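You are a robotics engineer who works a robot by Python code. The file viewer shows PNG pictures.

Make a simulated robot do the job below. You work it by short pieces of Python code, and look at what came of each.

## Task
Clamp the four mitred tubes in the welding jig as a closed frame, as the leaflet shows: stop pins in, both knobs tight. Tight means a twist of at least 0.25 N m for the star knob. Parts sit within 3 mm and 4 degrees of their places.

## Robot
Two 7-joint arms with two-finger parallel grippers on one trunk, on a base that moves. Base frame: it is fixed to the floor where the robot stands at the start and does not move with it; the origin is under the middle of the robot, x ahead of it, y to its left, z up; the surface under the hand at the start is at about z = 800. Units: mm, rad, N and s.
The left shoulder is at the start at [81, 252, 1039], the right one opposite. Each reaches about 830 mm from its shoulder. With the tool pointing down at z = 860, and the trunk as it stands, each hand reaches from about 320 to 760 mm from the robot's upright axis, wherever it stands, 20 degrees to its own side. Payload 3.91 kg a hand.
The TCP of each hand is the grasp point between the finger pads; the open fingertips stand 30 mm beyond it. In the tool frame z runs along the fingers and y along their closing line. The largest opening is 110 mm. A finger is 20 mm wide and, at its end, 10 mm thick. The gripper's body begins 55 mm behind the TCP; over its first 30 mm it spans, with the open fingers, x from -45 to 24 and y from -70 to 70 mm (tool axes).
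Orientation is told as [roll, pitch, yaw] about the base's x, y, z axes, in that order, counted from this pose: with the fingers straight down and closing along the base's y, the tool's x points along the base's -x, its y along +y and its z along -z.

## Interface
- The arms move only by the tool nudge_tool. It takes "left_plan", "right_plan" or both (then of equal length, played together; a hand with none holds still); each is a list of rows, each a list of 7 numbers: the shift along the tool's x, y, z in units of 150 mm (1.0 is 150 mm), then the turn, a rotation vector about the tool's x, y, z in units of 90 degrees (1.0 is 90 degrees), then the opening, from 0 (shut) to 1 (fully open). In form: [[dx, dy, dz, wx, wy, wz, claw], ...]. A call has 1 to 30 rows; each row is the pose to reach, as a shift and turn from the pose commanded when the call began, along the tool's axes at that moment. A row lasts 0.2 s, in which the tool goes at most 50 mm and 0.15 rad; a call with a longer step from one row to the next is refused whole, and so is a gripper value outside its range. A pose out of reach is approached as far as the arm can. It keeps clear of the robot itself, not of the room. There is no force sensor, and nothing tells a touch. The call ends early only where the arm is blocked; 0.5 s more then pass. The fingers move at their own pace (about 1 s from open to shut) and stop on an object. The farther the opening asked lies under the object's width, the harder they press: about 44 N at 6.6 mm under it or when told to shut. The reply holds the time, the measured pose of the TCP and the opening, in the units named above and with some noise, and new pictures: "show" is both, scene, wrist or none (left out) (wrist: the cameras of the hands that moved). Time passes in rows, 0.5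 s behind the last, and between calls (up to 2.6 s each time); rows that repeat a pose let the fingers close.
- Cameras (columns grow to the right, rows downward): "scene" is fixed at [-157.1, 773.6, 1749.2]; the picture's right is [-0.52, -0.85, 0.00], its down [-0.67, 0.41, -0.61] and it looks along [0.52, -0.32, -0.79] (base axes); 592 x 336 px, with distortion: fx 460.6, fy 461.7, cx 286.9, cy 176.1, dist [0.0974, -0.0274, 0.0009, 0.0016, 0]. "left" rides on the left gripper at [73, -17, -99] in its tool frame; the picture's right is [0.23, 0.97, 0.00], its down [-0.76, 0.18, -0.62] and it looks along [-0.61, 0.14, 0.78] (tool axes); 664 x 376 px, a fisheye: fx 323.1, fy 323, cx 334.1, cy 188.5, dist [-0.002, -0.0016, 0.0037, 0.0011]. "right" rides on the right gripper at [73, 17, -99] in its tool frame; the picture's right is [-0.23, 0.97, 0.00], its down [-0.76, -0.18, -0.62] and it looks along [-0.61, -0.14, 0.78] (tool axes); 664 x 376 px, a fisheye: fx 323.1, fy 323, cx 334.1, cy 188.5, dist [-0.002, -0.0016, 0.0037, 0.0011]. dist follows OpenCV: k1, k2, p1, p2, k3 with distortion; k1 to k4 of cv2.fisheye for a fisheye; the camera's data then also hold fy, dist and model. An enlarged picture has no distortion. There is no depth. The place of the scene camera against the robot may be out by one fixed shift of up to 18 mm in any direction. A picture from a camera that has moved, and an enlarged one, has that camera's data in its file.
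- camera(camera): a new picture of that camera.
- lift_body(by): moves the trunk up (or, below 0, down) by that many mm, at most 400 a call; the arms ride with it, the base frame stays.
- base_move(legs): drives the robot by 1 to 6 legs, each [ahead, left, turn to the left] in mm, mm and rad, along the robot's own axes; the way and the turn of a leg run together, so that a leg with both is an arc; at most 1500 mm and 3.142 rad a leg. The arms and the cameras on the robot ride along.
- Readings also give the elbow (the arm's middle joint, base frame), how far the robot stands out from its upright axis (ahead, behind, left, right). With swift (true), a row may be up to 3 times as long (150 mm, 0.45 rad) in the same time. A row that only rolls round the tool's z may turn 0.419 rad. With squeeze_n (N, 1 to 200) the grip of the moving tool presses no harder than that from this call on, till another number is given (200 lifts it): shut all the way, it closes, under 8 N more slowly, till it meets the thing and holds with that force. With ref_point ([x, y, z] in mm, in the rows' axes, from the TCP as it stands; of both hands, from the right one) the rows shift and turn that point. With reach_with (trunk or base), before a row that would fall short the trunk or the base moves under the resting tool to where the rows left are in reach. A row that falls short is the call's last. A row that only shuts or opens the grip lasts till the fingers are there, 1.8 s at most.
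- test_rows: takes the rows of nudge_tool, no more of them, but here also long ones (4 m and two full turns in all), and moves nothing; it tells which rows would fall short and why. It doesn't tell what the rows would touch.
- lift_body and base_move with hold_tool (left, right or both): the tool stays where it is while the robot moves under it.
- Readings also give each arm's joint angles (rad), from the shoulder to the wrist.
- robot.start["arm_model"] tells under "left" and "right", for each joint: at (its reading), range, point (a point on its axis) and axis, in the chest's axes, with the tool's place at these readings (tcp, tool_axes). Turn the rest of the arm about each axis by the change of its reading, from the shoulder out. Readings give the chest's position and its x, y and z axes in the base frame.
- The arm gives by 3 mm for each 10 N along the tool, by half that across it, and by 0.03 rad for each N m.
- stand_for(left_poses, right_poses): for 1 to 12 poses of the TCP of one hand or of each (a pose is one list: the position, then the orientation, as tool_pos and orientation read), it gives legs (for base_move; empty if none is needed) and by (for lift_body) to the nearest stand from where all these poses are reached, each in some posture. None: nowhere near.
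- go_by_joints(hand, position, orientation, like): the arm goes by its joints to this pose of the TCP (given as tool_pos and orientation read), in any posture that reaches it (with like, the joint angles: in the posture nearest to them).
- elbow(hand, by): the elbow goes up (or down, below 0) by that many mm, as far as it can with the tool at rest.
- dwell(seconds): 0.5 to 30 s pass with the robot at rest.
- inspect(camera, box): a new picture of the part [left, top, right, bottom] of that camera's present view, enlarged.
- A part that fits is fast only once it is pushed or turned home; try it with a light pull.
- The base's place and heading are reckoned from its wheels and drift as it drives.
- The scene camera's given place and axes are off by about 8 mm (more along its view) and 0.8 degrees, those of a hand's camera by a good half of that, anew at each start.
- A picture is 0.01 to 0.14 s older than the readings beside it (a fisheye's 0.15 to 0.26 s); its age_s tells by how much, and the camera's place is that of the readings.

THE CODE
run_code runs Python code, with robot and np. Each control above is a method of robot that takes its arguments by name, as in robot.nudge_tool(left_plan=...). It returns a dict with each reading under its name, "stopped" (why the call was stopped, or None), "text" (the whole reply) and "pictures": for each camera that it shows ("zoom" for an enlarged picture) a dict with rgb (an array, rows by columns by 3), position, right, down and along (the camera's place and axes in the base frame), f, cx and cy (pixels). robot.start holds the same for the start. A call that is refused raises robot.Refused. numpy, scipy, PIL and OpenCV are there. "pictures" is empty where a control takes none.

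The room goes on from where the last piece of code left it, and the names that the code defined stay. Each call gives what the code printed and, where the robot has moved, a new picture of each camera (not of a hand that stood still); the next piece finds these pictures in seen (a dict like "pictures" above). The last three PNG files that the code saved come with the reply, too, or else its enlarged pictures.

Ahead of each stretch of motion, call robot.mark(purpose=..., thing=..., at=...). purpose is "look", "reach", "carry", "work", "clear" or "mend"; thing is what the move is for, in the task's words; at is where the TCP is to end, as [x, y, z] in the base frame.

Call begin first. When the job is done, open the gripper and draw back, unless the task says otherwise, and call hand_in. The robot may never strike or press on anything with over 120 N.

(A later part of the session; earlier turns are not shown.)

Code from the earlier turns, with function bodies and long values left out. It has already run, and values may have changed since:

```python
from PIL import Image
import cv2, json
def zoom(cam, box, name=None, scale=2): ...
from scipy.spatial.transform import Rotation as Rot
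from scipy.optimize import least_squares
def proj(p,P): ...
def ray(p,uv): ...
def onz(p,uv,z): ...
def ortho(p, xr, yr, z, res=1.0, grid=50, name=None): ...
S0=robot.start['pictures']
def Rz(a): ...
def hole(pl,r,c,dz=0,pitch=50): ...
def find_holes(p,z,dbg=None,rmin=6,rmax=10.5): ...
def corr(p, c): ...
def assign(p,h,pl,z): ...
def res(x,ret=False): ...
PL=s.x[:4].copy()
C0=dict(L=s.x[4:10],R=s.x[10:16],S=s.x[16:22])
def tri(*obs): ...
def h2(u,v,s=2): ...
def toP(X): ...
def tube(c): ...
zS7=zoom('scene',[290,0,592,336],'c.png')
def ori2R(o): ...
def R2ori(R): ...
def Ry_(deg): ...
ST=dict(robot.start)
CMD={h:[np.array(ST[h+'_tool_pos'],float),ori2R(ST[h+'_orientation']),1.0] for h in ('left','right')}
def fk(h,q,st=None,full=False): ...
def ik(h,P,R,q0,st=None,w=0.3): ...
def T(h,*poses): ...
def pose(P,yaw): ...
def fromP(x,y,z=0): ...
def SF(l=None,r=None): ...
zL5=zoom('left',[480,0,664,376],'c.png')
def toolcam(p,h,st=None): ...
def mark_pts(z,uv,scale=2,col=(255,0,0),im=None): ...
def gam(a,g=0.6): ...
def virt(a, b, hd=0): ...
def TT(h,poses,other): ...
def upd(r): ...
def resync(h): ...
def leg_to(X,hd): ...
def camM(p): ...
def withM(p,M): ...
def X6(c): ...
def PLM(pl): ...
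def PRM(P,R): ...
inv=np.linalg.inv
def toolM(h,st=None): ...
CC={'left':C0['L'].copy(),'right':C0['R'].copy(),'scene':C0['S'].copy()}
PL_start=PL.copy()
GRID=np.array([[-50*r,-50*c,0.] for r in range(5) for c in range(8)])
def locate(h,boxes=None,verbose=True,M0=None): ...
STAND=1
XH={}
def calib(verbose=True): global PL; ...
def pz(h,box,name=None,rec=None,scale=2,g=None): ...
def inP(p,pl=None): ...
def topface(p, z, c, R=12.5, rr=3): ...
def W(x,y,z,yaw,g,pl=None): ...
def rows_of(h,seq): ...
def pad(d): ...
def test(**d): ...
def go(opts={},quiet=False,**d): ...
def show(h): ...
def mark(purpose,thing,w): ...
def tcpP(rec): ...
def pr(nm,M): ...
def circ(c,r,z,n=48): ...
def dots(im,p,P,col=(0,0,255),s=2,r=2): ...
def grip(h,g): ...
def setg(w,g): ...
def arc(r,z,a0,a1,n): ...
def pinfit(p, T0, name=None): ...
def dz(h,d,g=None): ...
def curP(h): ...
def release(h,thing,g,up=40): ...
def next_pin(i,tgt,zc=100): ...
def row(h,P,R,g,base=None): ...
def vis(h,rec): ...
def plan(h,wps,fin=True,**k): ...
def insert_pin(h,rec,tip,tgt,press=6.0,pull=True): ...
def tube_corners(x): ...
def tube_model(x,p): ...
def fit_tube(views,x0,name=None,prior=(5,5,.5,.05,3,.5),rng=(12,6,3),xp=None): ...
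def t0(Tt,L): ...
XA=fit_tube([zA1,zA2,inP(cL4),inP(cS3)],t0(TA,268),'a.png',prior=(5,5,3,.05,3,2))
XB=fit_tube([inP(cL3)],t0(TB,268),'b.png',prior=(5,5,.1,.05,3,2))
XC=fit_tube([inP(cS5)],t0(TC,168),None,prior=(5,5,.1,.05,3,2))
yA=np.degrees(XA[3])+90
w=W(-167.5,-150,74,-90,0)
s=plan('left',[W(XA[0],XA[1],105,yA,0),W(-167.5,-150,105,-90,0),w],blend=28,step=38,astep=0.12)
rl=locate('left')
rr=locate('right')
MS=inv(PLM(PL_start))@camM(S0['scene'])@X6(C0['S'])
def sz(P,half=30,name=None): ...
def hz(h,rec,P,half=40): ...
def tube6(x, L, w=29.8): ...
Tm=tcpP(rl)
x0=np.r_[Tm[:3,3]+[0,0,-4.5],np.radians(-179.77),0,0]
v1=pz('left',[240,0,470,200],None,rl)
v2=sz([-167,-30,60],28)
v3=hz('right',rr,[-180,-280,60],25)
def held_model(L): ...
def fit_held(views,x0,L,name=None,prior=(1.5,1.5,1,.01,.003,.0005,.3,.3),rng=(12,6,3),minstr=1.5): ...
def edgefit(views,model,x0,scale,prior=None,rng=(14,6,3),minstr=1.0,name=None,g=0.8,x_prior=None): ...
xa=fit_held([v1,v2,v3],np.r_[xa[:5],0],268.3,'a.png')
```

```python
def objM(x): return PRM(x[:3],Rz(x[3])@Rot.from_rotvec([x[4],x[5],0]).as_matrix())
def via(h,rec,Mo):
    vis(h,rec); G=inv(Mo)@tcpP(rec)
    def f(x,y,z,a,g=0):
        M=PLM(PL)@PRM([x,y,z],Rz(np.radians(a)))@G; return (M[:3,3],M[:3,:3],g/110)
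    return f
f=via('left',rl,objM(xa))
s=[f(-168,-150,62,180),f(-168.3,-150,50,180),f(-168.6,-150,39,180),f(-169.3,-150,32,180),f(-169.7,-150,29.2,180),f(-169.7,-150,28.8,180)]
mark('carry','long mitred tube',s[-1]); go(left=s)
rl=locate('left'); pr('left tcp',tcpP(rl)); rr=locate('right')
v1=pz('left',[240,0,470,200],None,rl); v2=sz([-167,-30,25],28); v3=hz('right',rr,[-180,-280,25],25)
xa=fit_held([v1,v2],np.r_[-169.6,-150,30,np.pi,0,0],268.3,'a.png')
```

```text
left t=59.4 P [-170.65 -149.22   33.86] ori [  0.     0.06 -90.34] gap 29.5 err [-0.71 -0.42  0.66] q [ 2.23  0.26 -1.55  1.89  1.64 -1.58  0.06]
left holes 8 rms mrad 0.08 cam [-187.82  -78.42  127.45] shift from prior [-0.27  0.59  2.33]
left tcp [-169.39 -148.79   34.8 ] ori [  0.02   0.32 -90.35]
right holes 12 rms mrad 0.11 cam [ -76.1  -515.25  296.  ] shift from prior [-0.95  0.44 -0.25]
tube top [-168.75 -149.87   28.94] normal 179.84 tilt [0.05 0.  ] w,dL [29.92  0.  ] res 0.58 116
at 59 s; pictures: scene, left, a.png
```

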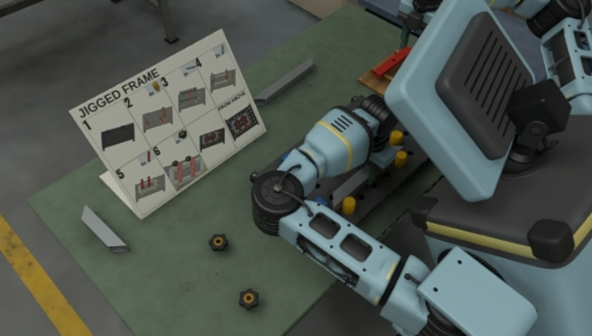

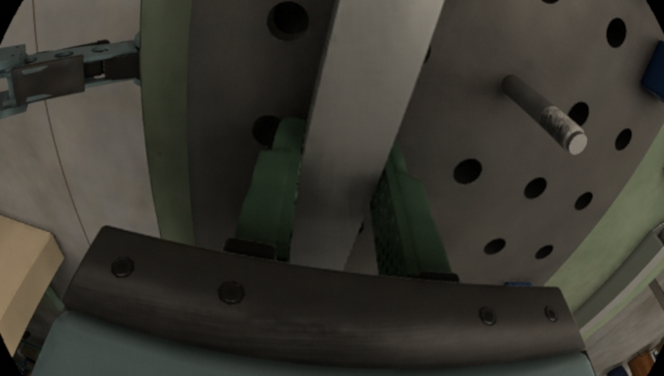

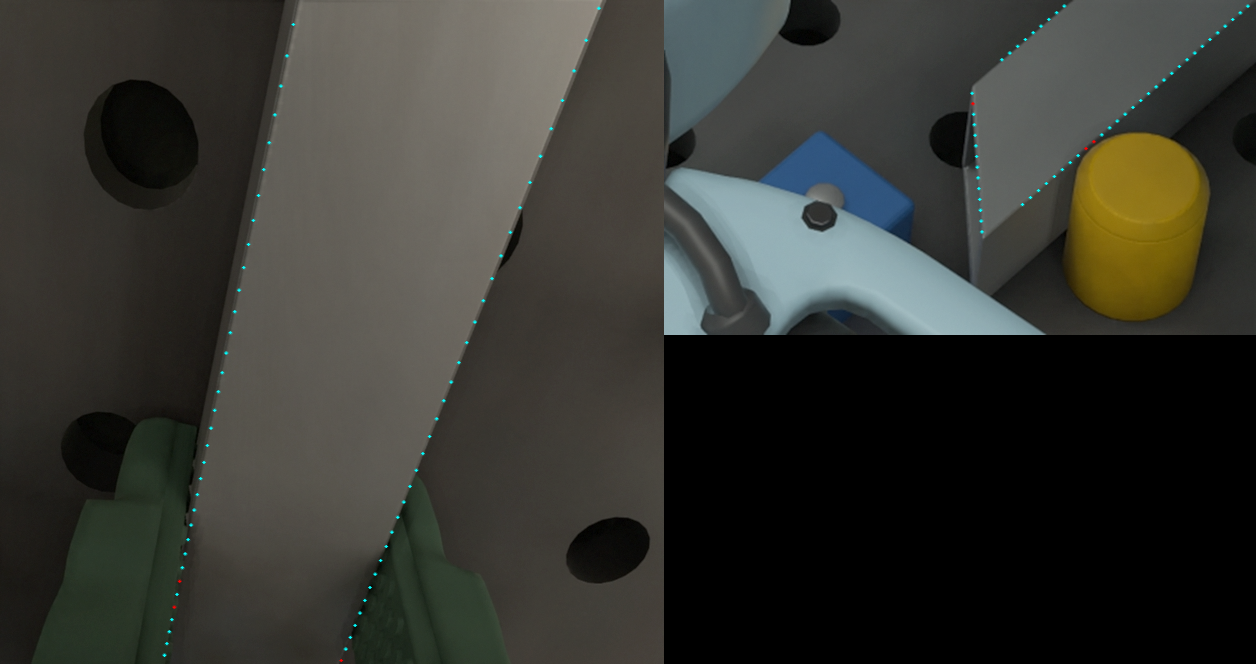

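```python
pL5=inP(corr(zL5,C0['L'])); pS7=inP(corr(zS7,C0['S']))
print('top left',*tri((pL5,h2(1043,843)),(pS7,h2(129,221))))
print('bottom left',*tri((pL5,h2(973,656)),(pS7,h2(271,438))))
print('bottom right',*tri((pL5,h2(743,654)),(pS7,h2(520,260))))
print('rear left',onz(pS7,h2(186,350),-40),'rear right',onz(pL5,h2(727,723),-40))
# gripper body extent from the left camera (tool frame), corners of the rail's near face at z=-55
tc=withM(zL5,XH['left'])
for uv in ((400,708),(935,785),(281,776)): 
    d=ray(tc,h2(*uv))[0]; print(tc['position']+d*(-55-tc['position'][2])/d[2])
for a,b in((-445,-70),(-455,-70),(-450,-40)):
    v=virt(a,b); 
    def vv(x,y,z,yaw):
        return W(x-(a+590),y-(b+150),z,yaw,52)
    sl=[vv(-169+a+590,-150+b+150,120,-90),vv(100,393,120,2),vv(165,393,100,2),vv(165,393,-5,2)]
    sr=[vv(248.5,-290,120,92),vv(248.5,-290,120,92),vv(248.5,-290,100,92),vv(248.5,-290,-5,92)]
    print(a,b,test(left=sl,right=sr))
print(toP([*ST['robot x, y, heading'][:2],0]))
```

```text
top left [301.79 306.86 225.02] [0.49, 0.49]
bottom left [147.34 307.49 -29.9 ] [1.87, 1.87]
bottom right [ 147.22 -109.02  -31.  ] [0.12, 0.12]
rear left [[346.48 306.73 -40.  ]] rear right [[ 344.26 -110.13  -40.  ]]
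[ 22.63 -53.79 -55.  ]
[ 21.93  55.48 -55.  ]
[ -5.47 -84.04 -55.  ]
-445 -70 every row is in reach
-455 -70 every row is in reach
-450 -40 every row is in reach
[-589.71 -146.29 -839.34]
at 59 s; pictures: scene
```

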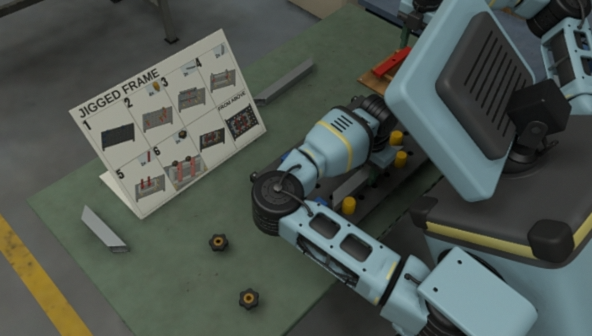

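```python
vis('right',rr)
c,yaw=curP('left')
mark('clear','long mitred tube',grip('left',46)); go(left=[grip('left',46)],quiet=True)
yB=np.degrees(XB[3])+90; yC=np.degrees(XC[3])+90
wl=W(10,313,125,yC,52); wr=W(XB[0]-135,XB[1]-80,110,yB,56)
sl=plan('left',[W(c[0],c[1],125,yaw,46),wl],astep=0.14,step=45)
sr=plan('right',[wr],n=len(sl)-1)
print(len(sl),len(sr),test(left=sl,right=sr))
mark('reach','long mitred tube and short mitred tube',wr)
go(left=sl,right=sr)
def basemove(dx,dy):
    global STAND
    x,y,t=ST['robot x, y, heading']; X=np.array([x,y,0])+Rz(PL[3])@[dx,dy,0]
    leg=leg_to(X,t); leg[2]=0.0
    r=upd(robot.base_move(legs=[leg])); print(leg,r['stopped'],ST['robot x, y, heading'])
    x2,y2,t2=ST['robot x, y, heading']; Rr=Rz(t2-t)
    for h in CMD:
        CMD[h][0]=Rr@(CMD[h][0]-[x,y,0])+[x2,y2,0]; CMD[h][1]=Rr@CMD[h][1]; show(h)
    STAND+=1
    return r
mark('reach','long mitred tube and short mitred tube',W(XB[0],XB[1],110,yB,56))
r=basemove(135,80)
```

```text
16 16 every row is in reach
left t=63.5 P [  8.94 313.3  125.66] ori [-0.23  0.23  1.84] gap 51.1 err [-1.06  0.3   0.66] q [ 2.37  0.93 -1.55  1.15  1.61 -1.8   0.26]
right t=63.5 P [ 112.68 -369.43  110.36] ori [-0.06  0.52 91.8 ] gap 55.4 err [-0.78  0.56  0.36] q [ 2.34  0.2  -1.62  0.53  1.67 -1.71 -1.27]
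[134.69397775051775, 80.51417488705344, 0.0] None [31.3, 248.6, 0.218]
left t=65.2 P [145.37 390.77 123.86] ori [-0.06  0.11  1.67] gap 51.1 err [-4.7  -1.35 -1.14] q [ 2.37  0.93 -1.55  1.15  1.61 -1.8   0.26]
right t=65.2 P [ 247.21 -292.64  110.66] ori [-0.06  0.52 91.68] gap 55.4 err [-1.54 -1.07  0.66] q [ 2.34  0.2  -1.62  0.52  1.67 -1.71 -1.28]
at 65 s; pictures: scene, right, left
```

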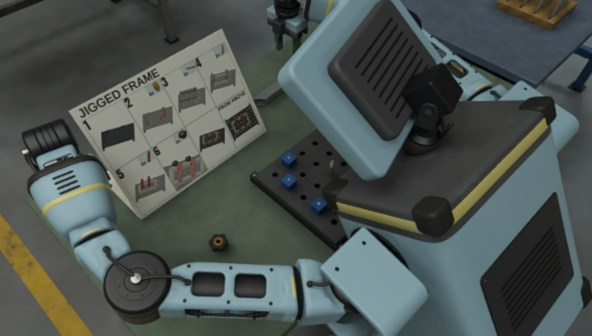

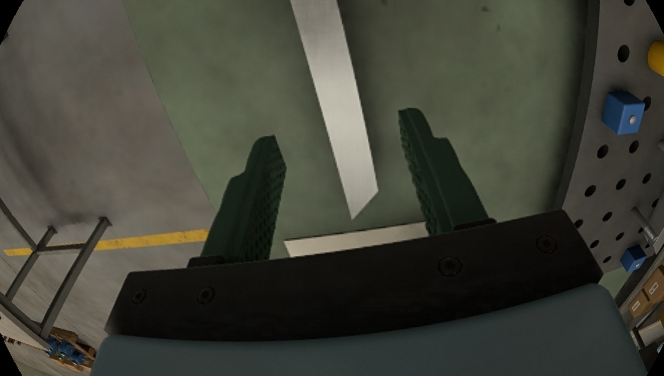

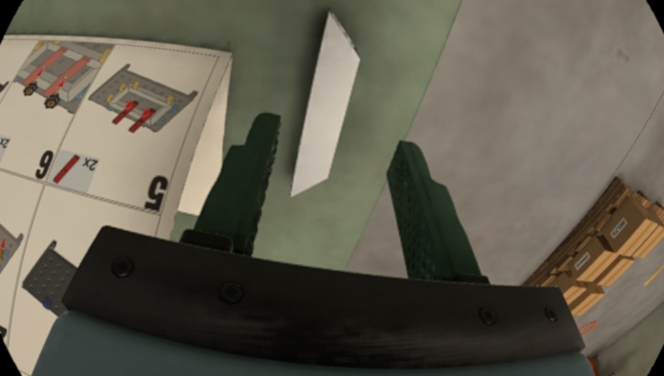

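```python
def given(h):
    full=robot.camera(camera=h)['pictures'][h]
    return dict(h=h,M=inv(PLM(PL))@camM(full)@X6(CC[h]),full=full,given=camM(full))
for h in CMD:
    # keep the commanded orientation: the base turned about -0.15 deg, not the noisy -0.4
    CMD[h][1]=Rz(0.004)@CMD[h][1]
gl=given('left'); gr=given('right'); pr('left',tcpP(gl)); pr('right',tcpP(gr))
rr=locate('right')
if rr: pr('right pnp',tcpP(rr))
vC=pz('left',[235,5,425,200],None,gl)
XC2=fit_tube([vC],[*XC[:2],-10.5,XC[3],168.2,29.6],'a.png',prior=(8,8,2,.05,.3,.3),rng=(30,12,5,3))
vB=pz('right',[230,0,450,225],None,gr); vB2=pz('right',[130,0,530,60],None,gr)
XB2=fit_tube([vB],[*XB[:2],-10.5,XB[3],268.3,29.6],'b.png',prior=(8,8,2,.05,.05,.3),rng=(30,12,5,3))
```

```text
left [143.84 391.81 124.03] ori [-0.05  0.01  1.75]
right [ 249.15 -292.25  111.35] ori [-0.1   0.42 91.6 ]
right holes 12 rms mrad 0.17 cam [ 232.6  -366.24  210.93] shift from prior [-3.95 -1.36  0.37]
right pnp [ 245.14 -293.55  111.75] ori [-0.1   0.4  91.63]
tube c [182.15 393.76  -9.66] normal deg -87.92 L 168.32 w 29.05 res 0.20 102
tube c [ 252.7  -288.19  -11.53] normal deg 2.14 L 268.30 w 29.40 res 0.02 75
at 65 s; pictures: a.png, b.png
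```

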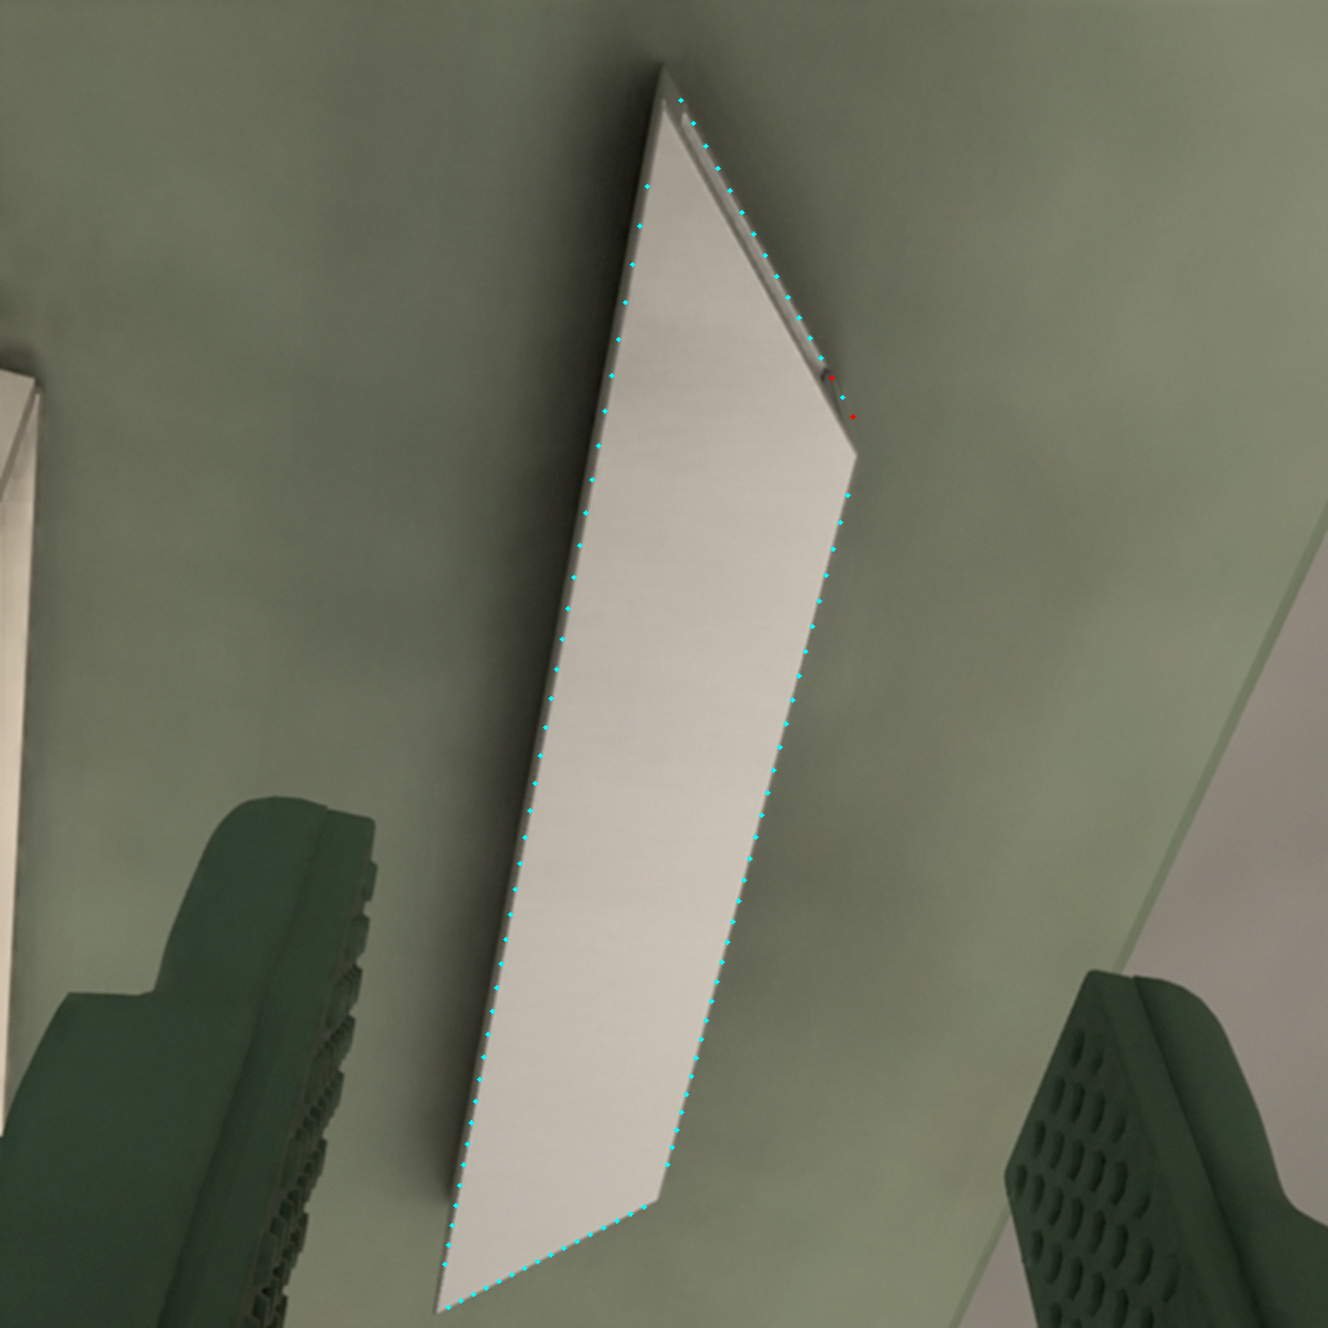

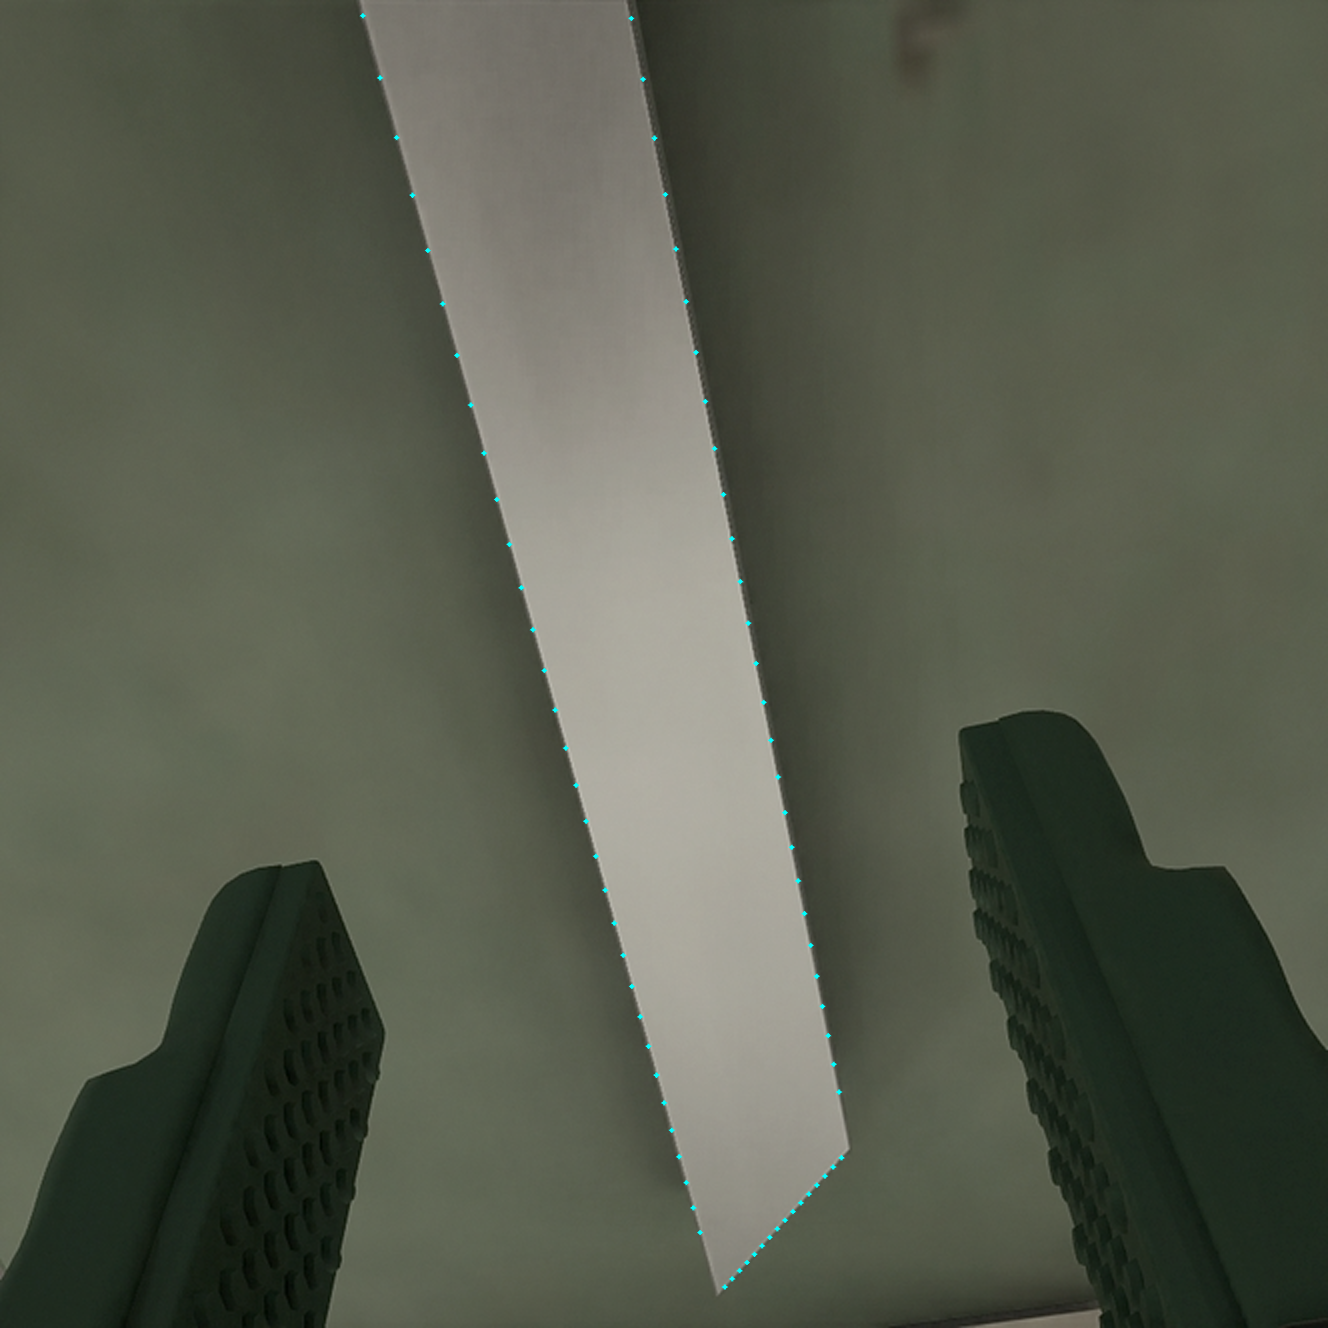

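```python
C_=onz(vC,[h2(665,103),h2(437,1312),h2(658,1199),h2(857,456)],-11.5); print(C_); tube(C_)
c_=C_.mean(0)
XC2=fit_tube([vC],[c_[0],c_[1],-11.5,XC[3],168.2,29.5],'a.png',prior=(8,8,2,.05,.3,.3),rng=(5,3))
print(test(left=[W(XC2[0]-8,XC2[1],60,np.degrees(XC2[3])+90,52),W(XC2[0]-8,XC2[1],-6,np.degrees(XC2[3])+90,52)],right=[W(XB2[0],XB2[1],60,92.1,52),W(XB2[0],XB2[1],-6,92.1,52)]))
```

```text
[[101.15 376.57 -11.5 ]
 [268.01 382.62 -11.5 ]
 [237.91 410.64 -11.5 ]
 [129.25 406.55 -11.5 ]]
centre [184.08 394.09] outer len 167.0 inner 108.7 w 29.0 outward normal deg -87.89
tube c [184.92 394.09 -12.72] normal deg -87.91 L 168.18 w 29.38 res 0.09 104
every row is in reach
at 65 s; pictures: scene, a.png
```

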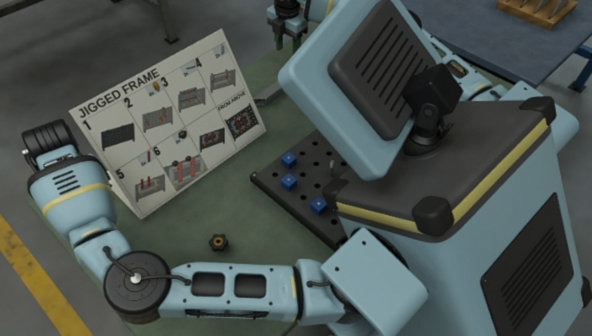

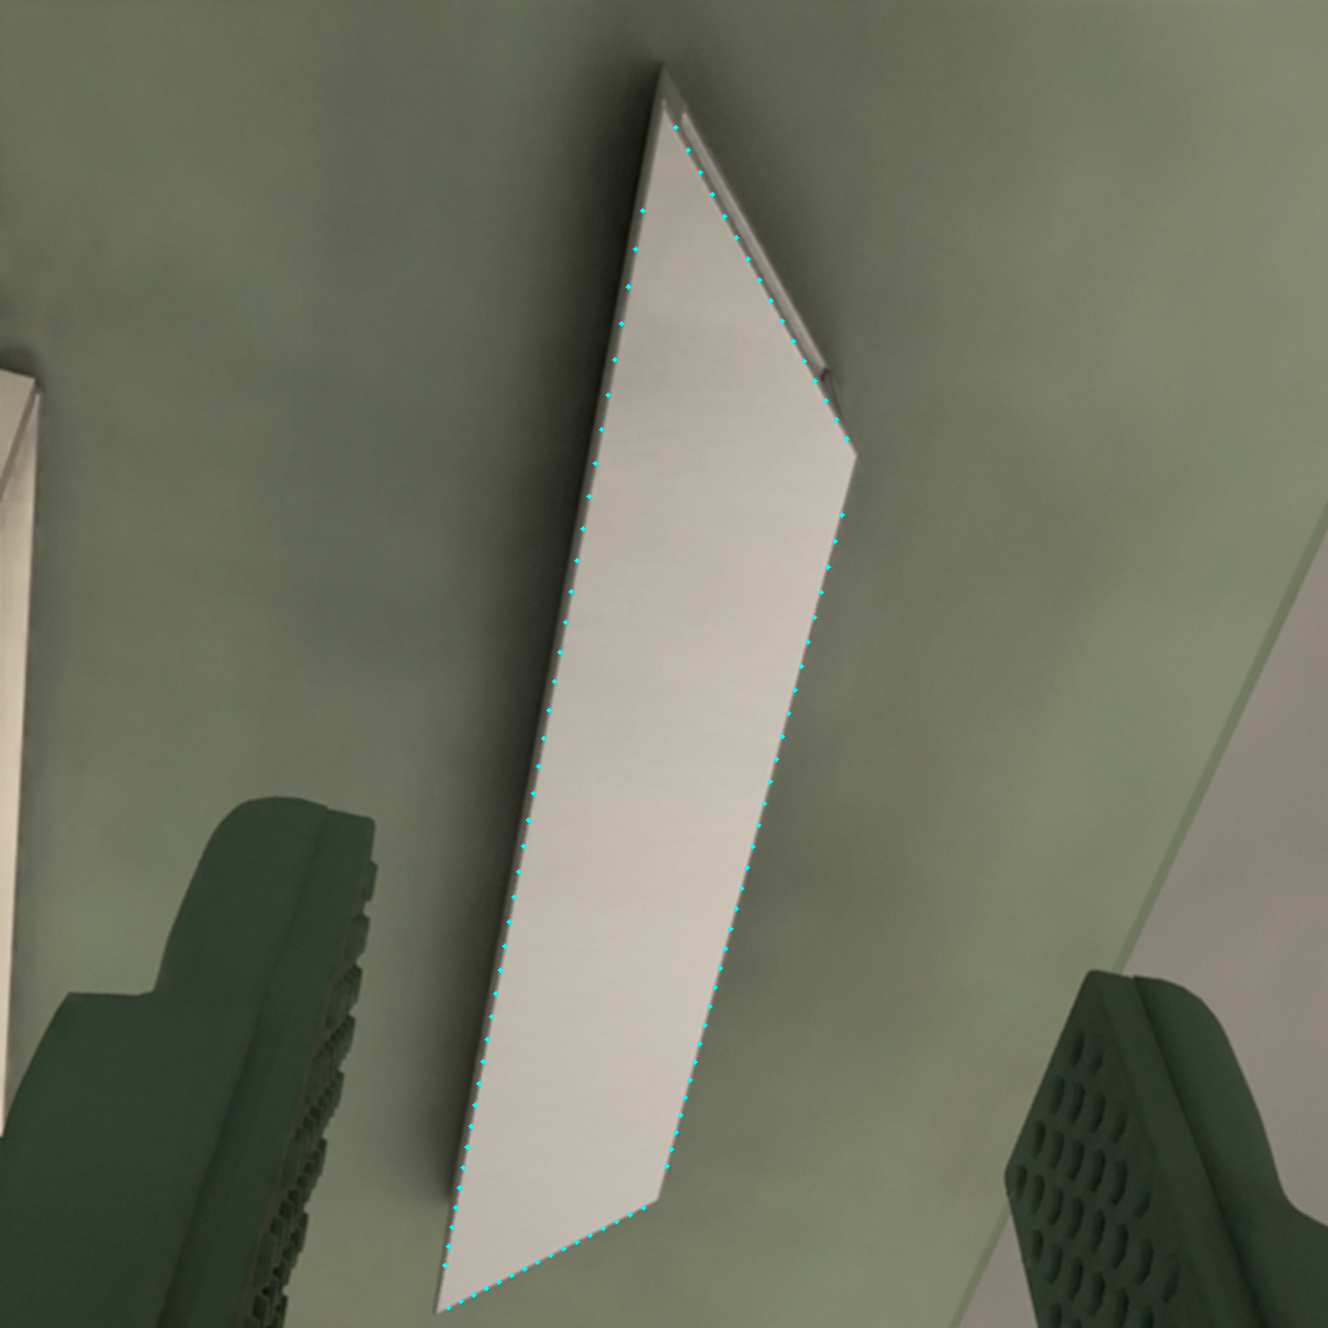

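```python
vis('left',gl); vis('right',gr)
yC=np.degrees(XC2[3])+90; yB=np.degrees(XB2[3])+90
gC=np.array([184.6,394.1])+Rz(np.radians(yC))[:2,:2]@[-10,0]
wl=W(*gC,-6,yC,52); wr=W(XB2[0],XB2[1],-6,yB,52)
sl=plan('left',[W(*gC,45,yC,52),wl],step=32); sr=plan('right',[W(XB2[0],XB2[1],45,yB,52),wr],n=len(sl)-1)
mark('reach','long mitred tube and short mitred tube',wr)
go(left=sl+[setg(wl,0)],right=sr+[setg(wr,0)])
g2l=given('left'); g2r=given('right'); pr('l',tcpP(g2l)); pr('r',tcpP(g2r))
if 28<ST['left_finger_gap']<31 and 28<ST['right_finger_gap']<31:
    wl=W(gC[0]-70,gC[1]-10,110,0,0); wr=W(XB2[0]-110,XB2[1]+20,110,90,0)
    sl=plan('left',[W(*gC,70,yC,0),wl],step=36,blend=40,fin=False); sr=plan('right',[W(XB2[0],XB2[1],70,yB,0),wr],n=len(sl),blend=40,fin=False)
    mark('carry','long mitred tube and short mitred tube',wr)
    go(left=sl,right=sr)
    for a,b in((-590,-150),(-600,-160)):
        cur=toP([*ST['robot x, y, heading'][:2],0]); dx,dy=a-cur[0],b-cur[1]
        def vv(x,y,z,yaw): return W(x-dx,y-dy,z,yaw,0)
        print(a,b,test(left=[vv(-60,150,120,0),vv(-60,150,120,0),vv(-60,150,120,0),vv(-60,150,120,0),vv(-110,-269,110,0),vv(-110,-269,34,0)],
                       right=[vv(-31,-150,100,90),vv(-31,-150,34,90),vv(-31,-150,120,90),vv(-188,-496,120,-79)]))
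```

```text
left t=67.6 P [178.34 394.8   -5.84] ori [0.11 0.06 2.25] gap 29.8 err [3.73 1.06 0.16] q [ 2.14  0.85 -1.58  1.01  1.57 -1.55  0.2 ]
right t=67.6 P [ 252.16 -288.56   -8.24] ori [ 0.06 -0.11 92.09] gap 29.9 err [-0.54 -0.37 -2.24] q [ 2.15  0.23 -1.6   0.59  1.59 -1.54 -1.25]
l [178.05 393.91  -5.43] ori [0.05 0.08 2.25]
r [ 251.78 -288.06   -6.81] ori [ 0.07 -0.04 92.06]
left t=69.3 P [106.96 383.7  109.46] ori [0.46 0.17 0.13] gap 29.8 err [ 2.35 -0.04 -0.54] q [ 2.34  1.06 -1.52  1.4   1.62 -1.8   0.36]
right t=69.3 P [ 140.72 -267.12  109.56] ori [-0.06  0.17 89.97] gap 29.9 err [-1.98  1.07 -0.44] q [ 2.37  0.56 -1.59  1.39  1.73 -1.7  -0.74]
-590 -150 every row is in reach
-600 -160 every row is in reach
at 69 s; pictures: scene, right, left
```

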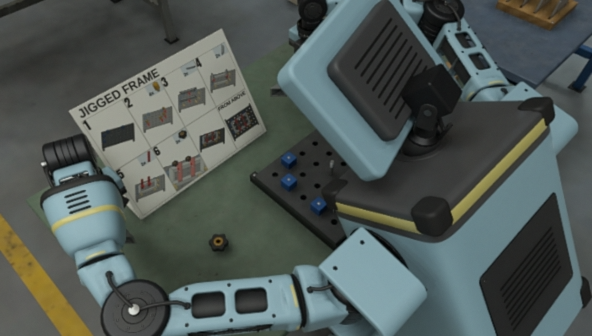

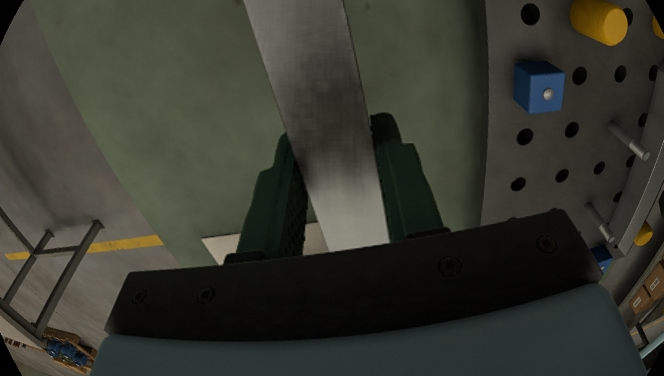

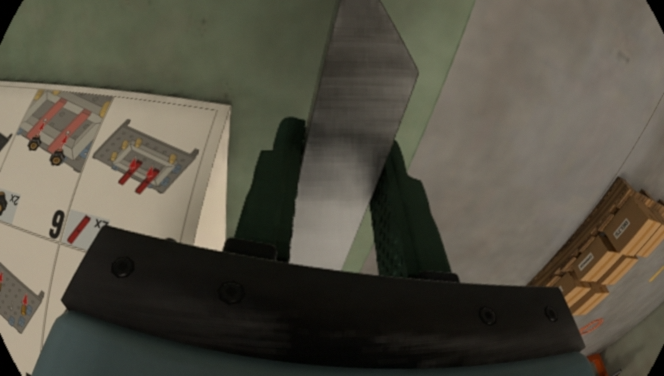

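```python
def basemove(dx,dy):
    global STAND
    t=PL[3]-0.004; leg=[float(dx),float(dy),0.0]
    old={h:toolM(h) for h in CMD}
    r=upd(robot.base_move(legs=[leg])); print(leg,r['stopped'],ST['robot x, y, heading'])
    dyaw=np.mean([R2ori(toolM(h)[:3,:3])[2]-R2ori(old[h][:3,:3])[2] for h in CMD]); print('turned',np.degrees(dyaw))
    for h in CMD:
        CMD[h][0]=CMD[h][0]+toolM(h)[:3,3]-old[h][:3,3]; CMD[h][1]=Rz(dyaw)@CMD[h][1]; show(h)
    STAND+=1
    return r
mark('carry','long mitred tube',W(2,-350,110,90,0))
basemove(-140,-84)
rr=locate('right'); rl=locate('left')
if rr: pr('r',tcpP(rr))
if rl: pr('l',tcpP(rl))
```

```text
[-140.0, -84.0, 0.0] None [-87.8, 127.2, 0.219]
turned -0.028647889756545957
left t=71.1 P [-32.19 300.29 109.56] ori [0.29 0.23 0.07] gap 29.8 err [ 2.35 -0.04 -0.54] q [ 2.34  1.06 -1.52  1.4   1.62 -1.8   0.36]
right t=71.1 P [   1.96 -353.29  108.16] ori [-0.06  0.06 89.97] gap 29.9 err [-1.98  1.07 -0.44] q [ 2.37  0.56 -1.59  1.39  1.73 -1.7  -0.74]
right holes 10 rms mrad 0.06 cam [ -12.13 -422.62  208.03] shift from prior [ 0.96  2.08 -0.42]
r [   2.08 -349.91  109.1 ] ori [ 0.04  0.18 90.13]
at 71 s; pictures: scene, right, left, 324_zoom.png, 325_zoom.png
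```

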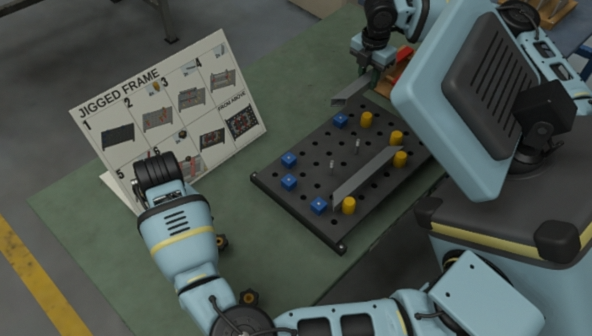

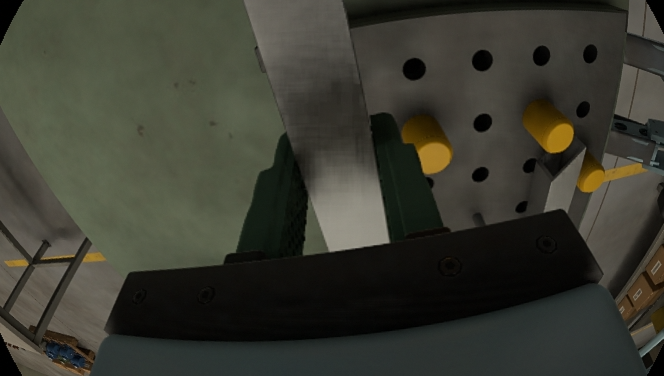

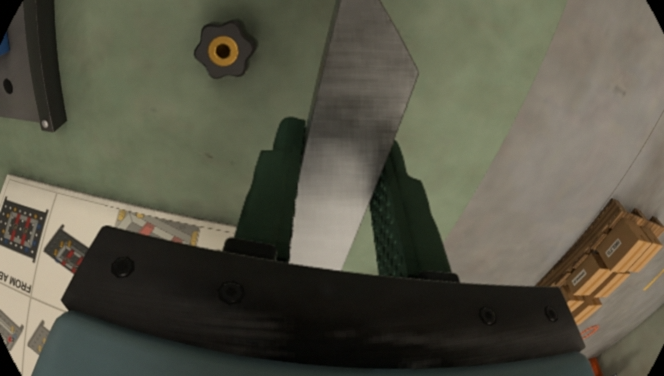

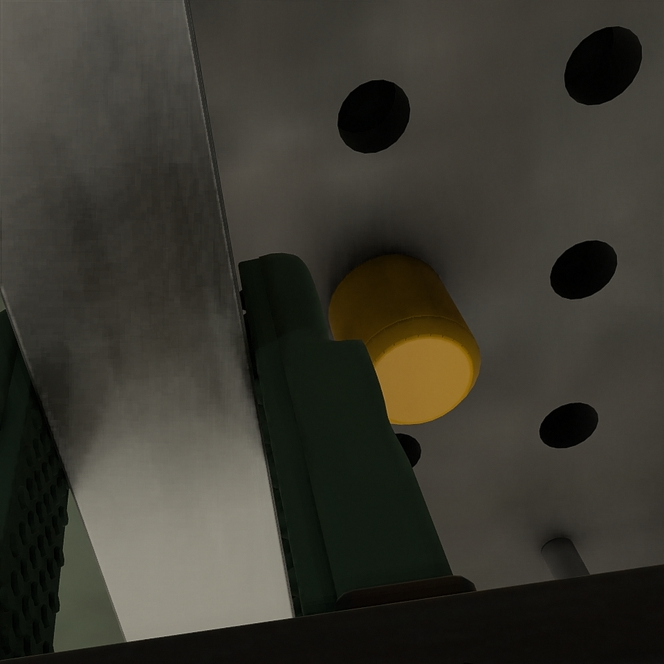

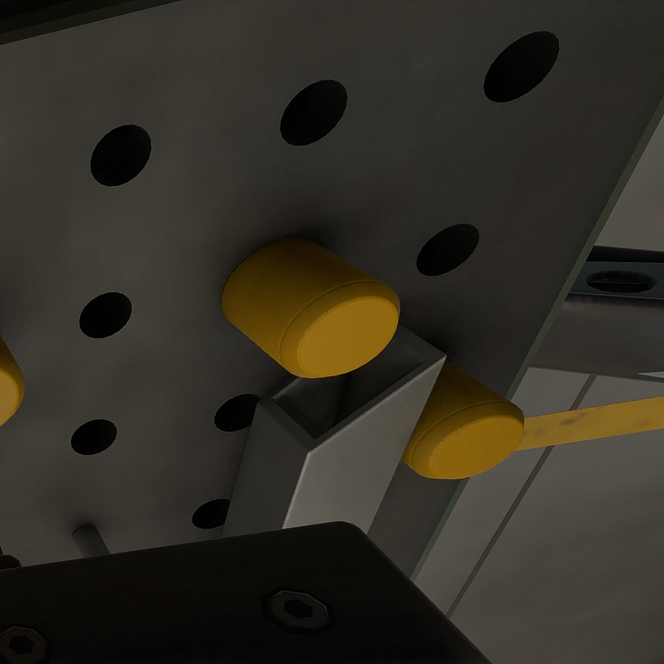

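```python
rs=locate('scene',boxes=[[255,140,345,200],[300,185,390,250],[320,95,410,150],[345,130,435,190]],M0=MS); MS=rs['M']
va=[sz([-167,-35,25],28),sz([-167,-265,25],28),sz([-167,-150,25],40),hz('right',rr,[-172,-265,25],40)]
xa=fit_held(va,np.r_[-169.3,-150,29.5,np.pi,0,0],268.3,'a.png',prior=(2,2,1,.01,.0002,.0002,.3,1))
# plate pose for this stand from the right camera
Wm=rr['given']@X6(CC['right'])@inv(rr['M']); print(Wm[:3,3],np.degrees(Rot.from_matrix(Wm[:3,:3]).as_rotvec()))
Tt=toolM('right')[:3,3]; Tp=tcpP(rr)[:3,3]
PL=np.r_[0,0,PL[2],PL[3]-np.radians(0.1)]; g_=(rr['given']@X6(CC['right'])@inv(XH['right']))[:3,3]
PL[:2]=((g_+Tt)/2-Rz(PL[3])@Tp)[:2]; print(PL)
vis('right',rr)
w=W(-32.5,-150,72,90,0)
s=plan('right',[W(-32.5,-165,108,90,0),w],blend=25,step=38)
mark('carry','long mitred tube',w); go(right=s)
rr=locate('right'); pr('r',tcpP(rr))
```

```text
scene holes 26 rms mrad 0.03 cam [-535.7   487.99  923.8 ] shift from prior [-0.39 -1.05  1.44]
tube top [-169.76 -149.36   29.76] normal 179.79 tilt [ 0. -0.] w,dL [29.68  0.16] res 0.20 306
[459.03 411.06 840.51] [ 0.11 -0.09 12.95]
[458.92 410.11 839.34   0.23]
right t=73.3 P [ -32.31 -151.32   71.26] ori [ 0.06  0.17 90.07] gap 29.9 err [ 0.19 -1.32 -0.74] q [ 2.29  0.13 -1.58  1.28  1.7  -1.61 -0.43]
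right holes 4 rms mrad 0.09 cam [ -48.27 -223.73  170.91] shift from prior [-2.88 -2.3   0.35]
r [ -34.01 -151.02   71.98] ori [ 0.    0.18 90.13]
at 73 s; pictures: scene, right
```

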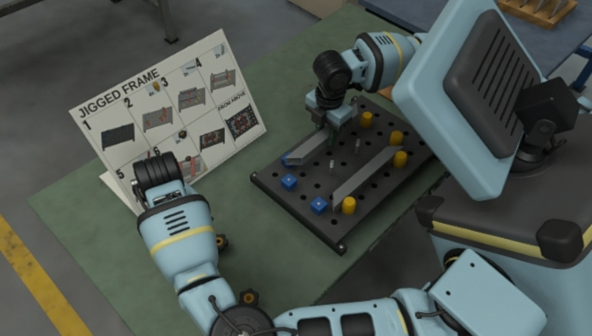

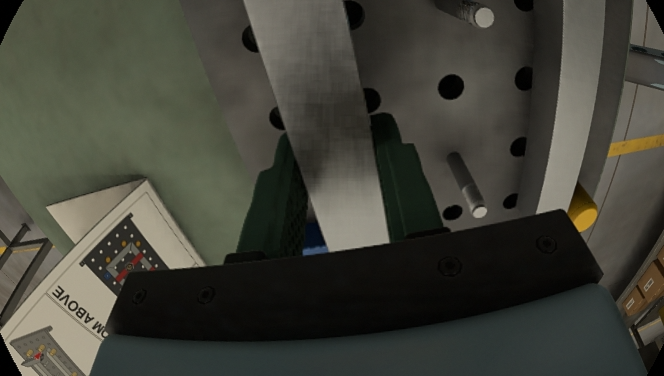

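```python
TH=np.radians(np.arange(0,360,10.)); CS=np.c_[np.cos(TH),np.sin(TH),np.zeros(36)]
def locate2(h,M0=None,boxes=None,name=None,rng=(2.5,1.2,0.5,0.4),verbose=True):
    full=robot.camera(camera=h)['pictures'][h]
    Mg=inv(PLM(PL))@camM(full)@X6(CC[h]); M=Mg.copy() if M0 is None else M0.copy()
    boxes=boxes or [[130,0,330,200],[300,0,500,200],[440,20,640,240],[20,20,220,240]]
    zs=[zoom(h,b) for b in boxes]; ims=[cv2.GaussianBlur(z['rgb'].astype(np.float32).mean(2),(0,0),0.8) for z in zs]
    for R_ in rng:
        obs=[]; rs_=np.arange(8-R_-0.6,8+R_+0.61,0.05)
        for z,im in zip(zs,ims):
            q=withM(z,M); uvc=proj(q,GRID); dep=(GRID-M[:3,3])@M[:3,2]; dist=np.linalg.norm(GRID-M[:3,3],axis=1)
            for g,c,d,ds in zip(GRID,uvc,dep,dist):
                if d<20 or not(-30<c[0]<694 and -30<c[1]<694) or M[2,3]/ds<0.4: continue
                P=g+CS[:,None,:]*rs_[None,:,None]; uv=proj(q,P.reshape(-1,3)).reshape(36,-1,2).astype(np.float32)
                ins=(uv.min((1,2))>2)&(uv.max((1,2))<661)
                v=cv2.remap(im,uv[...,0],uv[...,1],cv2.INTER_CUBIC)+2; lv=np.log(v)
                gr=lv[:,12:]-lv[:,:-12]; k=gr.argmax(1); r=rs_[6:-6][k]; vin=v[np.arange(36),k]; vout=v[np.arange(36),k+12]
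                # half-way crossing
                ok=ins&(gr.max(1)>0.3)&(k>0)&(k<gr.shape[1]-1)&(vin<45)
                if ok.sum()<7: continue
                for i in np.where(ok)[0]:
                    a=max(0,k[i]-4); seg=v[i,a:k[i]+17]; mid=(seg[:3].mean()+seg[-3:].mean())/2; j=np.argmax(seg>mid); r[i]=rs_[a+j]
                obs.append((z,g,proj(q,g+CS[ok]*r[ok,None])))
        if len(obs)<3: print('few',len(obs)); return None
        fs=max(0.08,R_/6)
        def f(c,raw=False):
            Mc=M@X6(c[:6]); e=np.concatenate([np.linalg.norm(onz(withM(z,Mc),uv,0)-g,axis=1)-c[6] for z,g,uv in obs])
            if raw: return e
            D=inv(Mg)@Mc
            return np.r_[np.sign(e)*np.sqrt(np.log1p((e/fs)**2)),D[:3,3]/2,Rot.from_matrix(D[:3,:3]).as_rotvec()/0.003,(c[6]-7.98)/0.03]
        s=least_squares(f,np.r_[np.zeros(6),8],x_scale=[1,1,1,.003,.003,.003,.1]); M=M@X6(s.x[:6])
    e=f(np.r_[np.zeros(6),s.x[6]],True); J=s.jac; sd=np.sqrt(np.diag(inv(J.T@J)))
    rec=dict(h=h,M=M,given=camM(full),tool=toolM(h),n=len(set(tuple(o[1]) for o in obs)),full=full,stand=STAND,clock=ST['clock'],use=False)
    if verbose: print(h,'rims',rec['n'],'pts',len(e),'inl %.2f'%np.mean(abs(e)<0.2),'r %.2f'%s.x[6],'sd',sd[:3],'shift from given',M[:3,3]-Mg[:3,3]); pr('  tcp',tcpP(rec))
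    if name:
        im=cv2.resize(gam(full['rgb'],.7),None,fx=2,fy=2,interpolation=cv2.INTER_CUBIC)
        for z,g,uv in obs:
            P=onz(withM(z,M),uv,0); ok=abs(np.linalg.norm(P-g,axis=1)-s.x[6])<0.2
            if ok.any(): dots(im,withM(full,M),P[ok],(0,255,255),2,1)
            if (~ok).any(): dots(im,withM(full,M),P[~ok],(255,0,0),2,1)
        Image.fromarray(im).save(name)
    return rec
r2=locate2('right',M0=rr['M'],name='b.png')
Tm=tcpP(r2)
v1=pz('right',[220,0,440,220],None,r2); v2=sz([-33,-35,62],28); v3=sz([-33,-90,62],28)
xb=fit_held([v1,v2,v3],np.r_[Tm[:3,3]+[0,0,-4.7],0,0,0],268.3,'a.png')
```

```text
code49:16: RuntimeWarning: invalid value encountered in log
  v=cv2.remap(im,uv[...,0],uv[...,1],cv2.INTER_CUBIC)+2; lv=np.log(v)
right rims 10 pts 289 inl 0.88 r 8.11 sd [0.11 0.07 0.06] shift from given [-2.78 -1.99  0.2 ]
  tcp [ -33.97 -150.86   71.71] ori [ 0.05  0.27 90.12]
tube top [ -33.91 -152.17   68.61] normal 0.02 tilt [ 0.02 -0.  ] w,dL [29.77 -0.03] res 0.20 204
at 73 s; pictures: b.png, a.png
```

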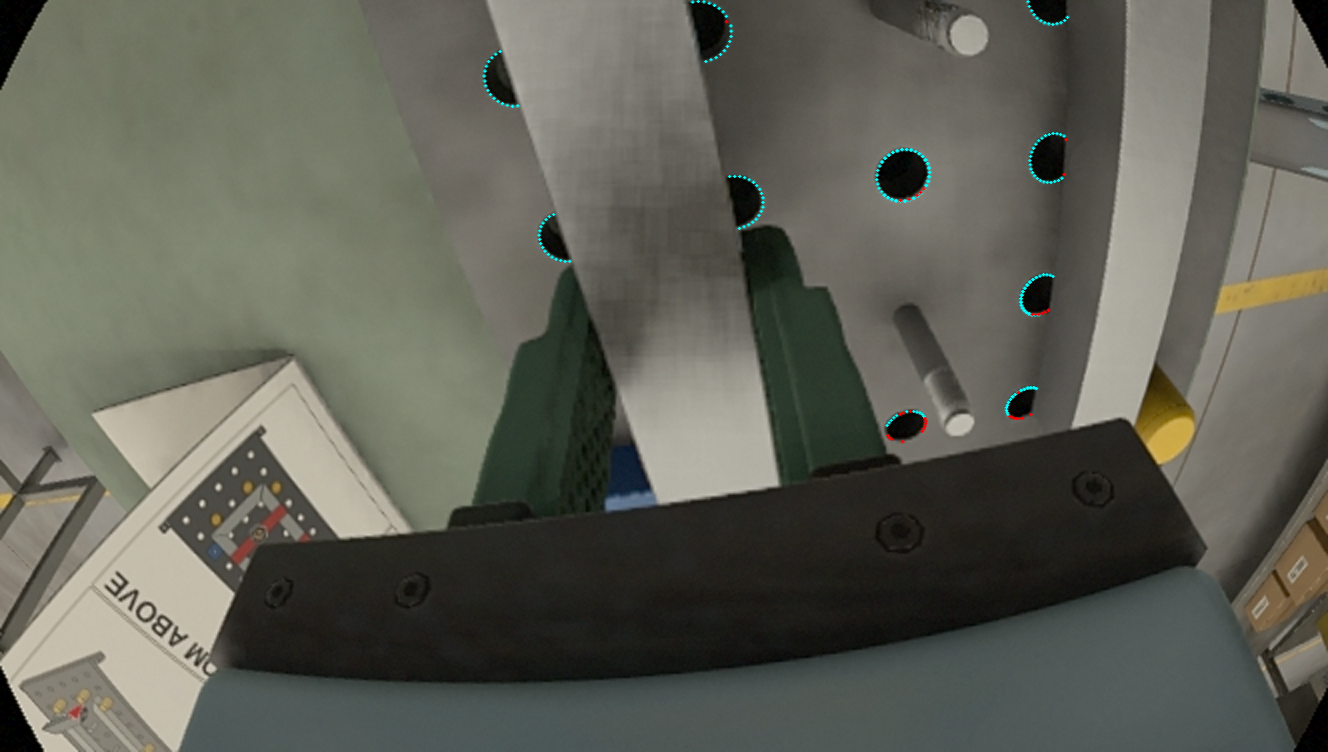

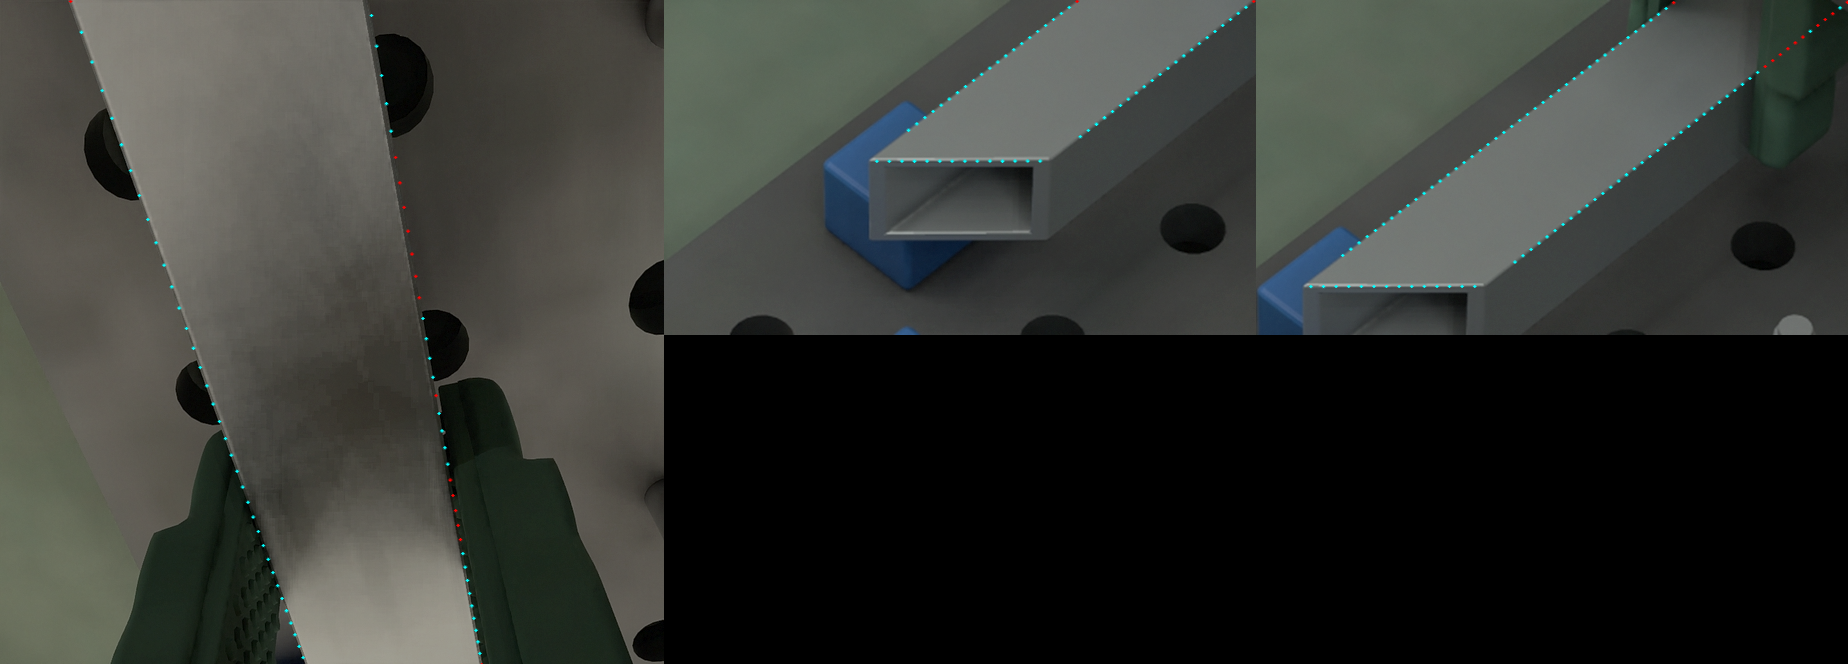

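```python
f=via('right',r2,objM(xb))
Y=-149.7
s=[f(-32.6,Y,60,0),f(-32.2,Y,48,0),f(-31.7,Y,38,0),f(-30.8,Y,32,0),f(-30.2,Y,29.4,0),f(-30.2,Y,28.9,0),f(-30.2,Y,28.8,0)]
mark('carry','long mitred tube',s[-1]); go(right=s)
r2=locate2('right',M0=None,rng=(4,2,1,.5,.4))
v1=pz('right',[220,0,440,220],None,r2); v2=sz([-31,-35,25],28); v3=sz([-31,-90,25],28)
xb=fit_held([v1,v2,v3],np.r_[-30.5,Y,29.8,0,0,0],268.3,'a.png')
```

```text
right t=74.7 P [ -28.66 -146.62   33.56] ori [ 0.17  0.11 90.07] gap 29.9 err [1.6  1.76 1.67] q [ 2.23  0.12 -1.61  1.27  1.64 -1.57 -0.43]
right rims 8 pts 247 inl 0.91 r 8.14 sd [0.07 0.07 0.04] shift from given [-0.93 -2.08 -1.19]
  tcp [ -30.09 -148.44   33.01] ori [ 0.11  0.01 90.04]
tube top [ -30.06 -149.91   29.47] normal -0.02 tilt [-0.02 -0.  ] w,dL [29.79 -0.  ] res 0.16 218
at 75 s; pictures: scene, right, a.png
```

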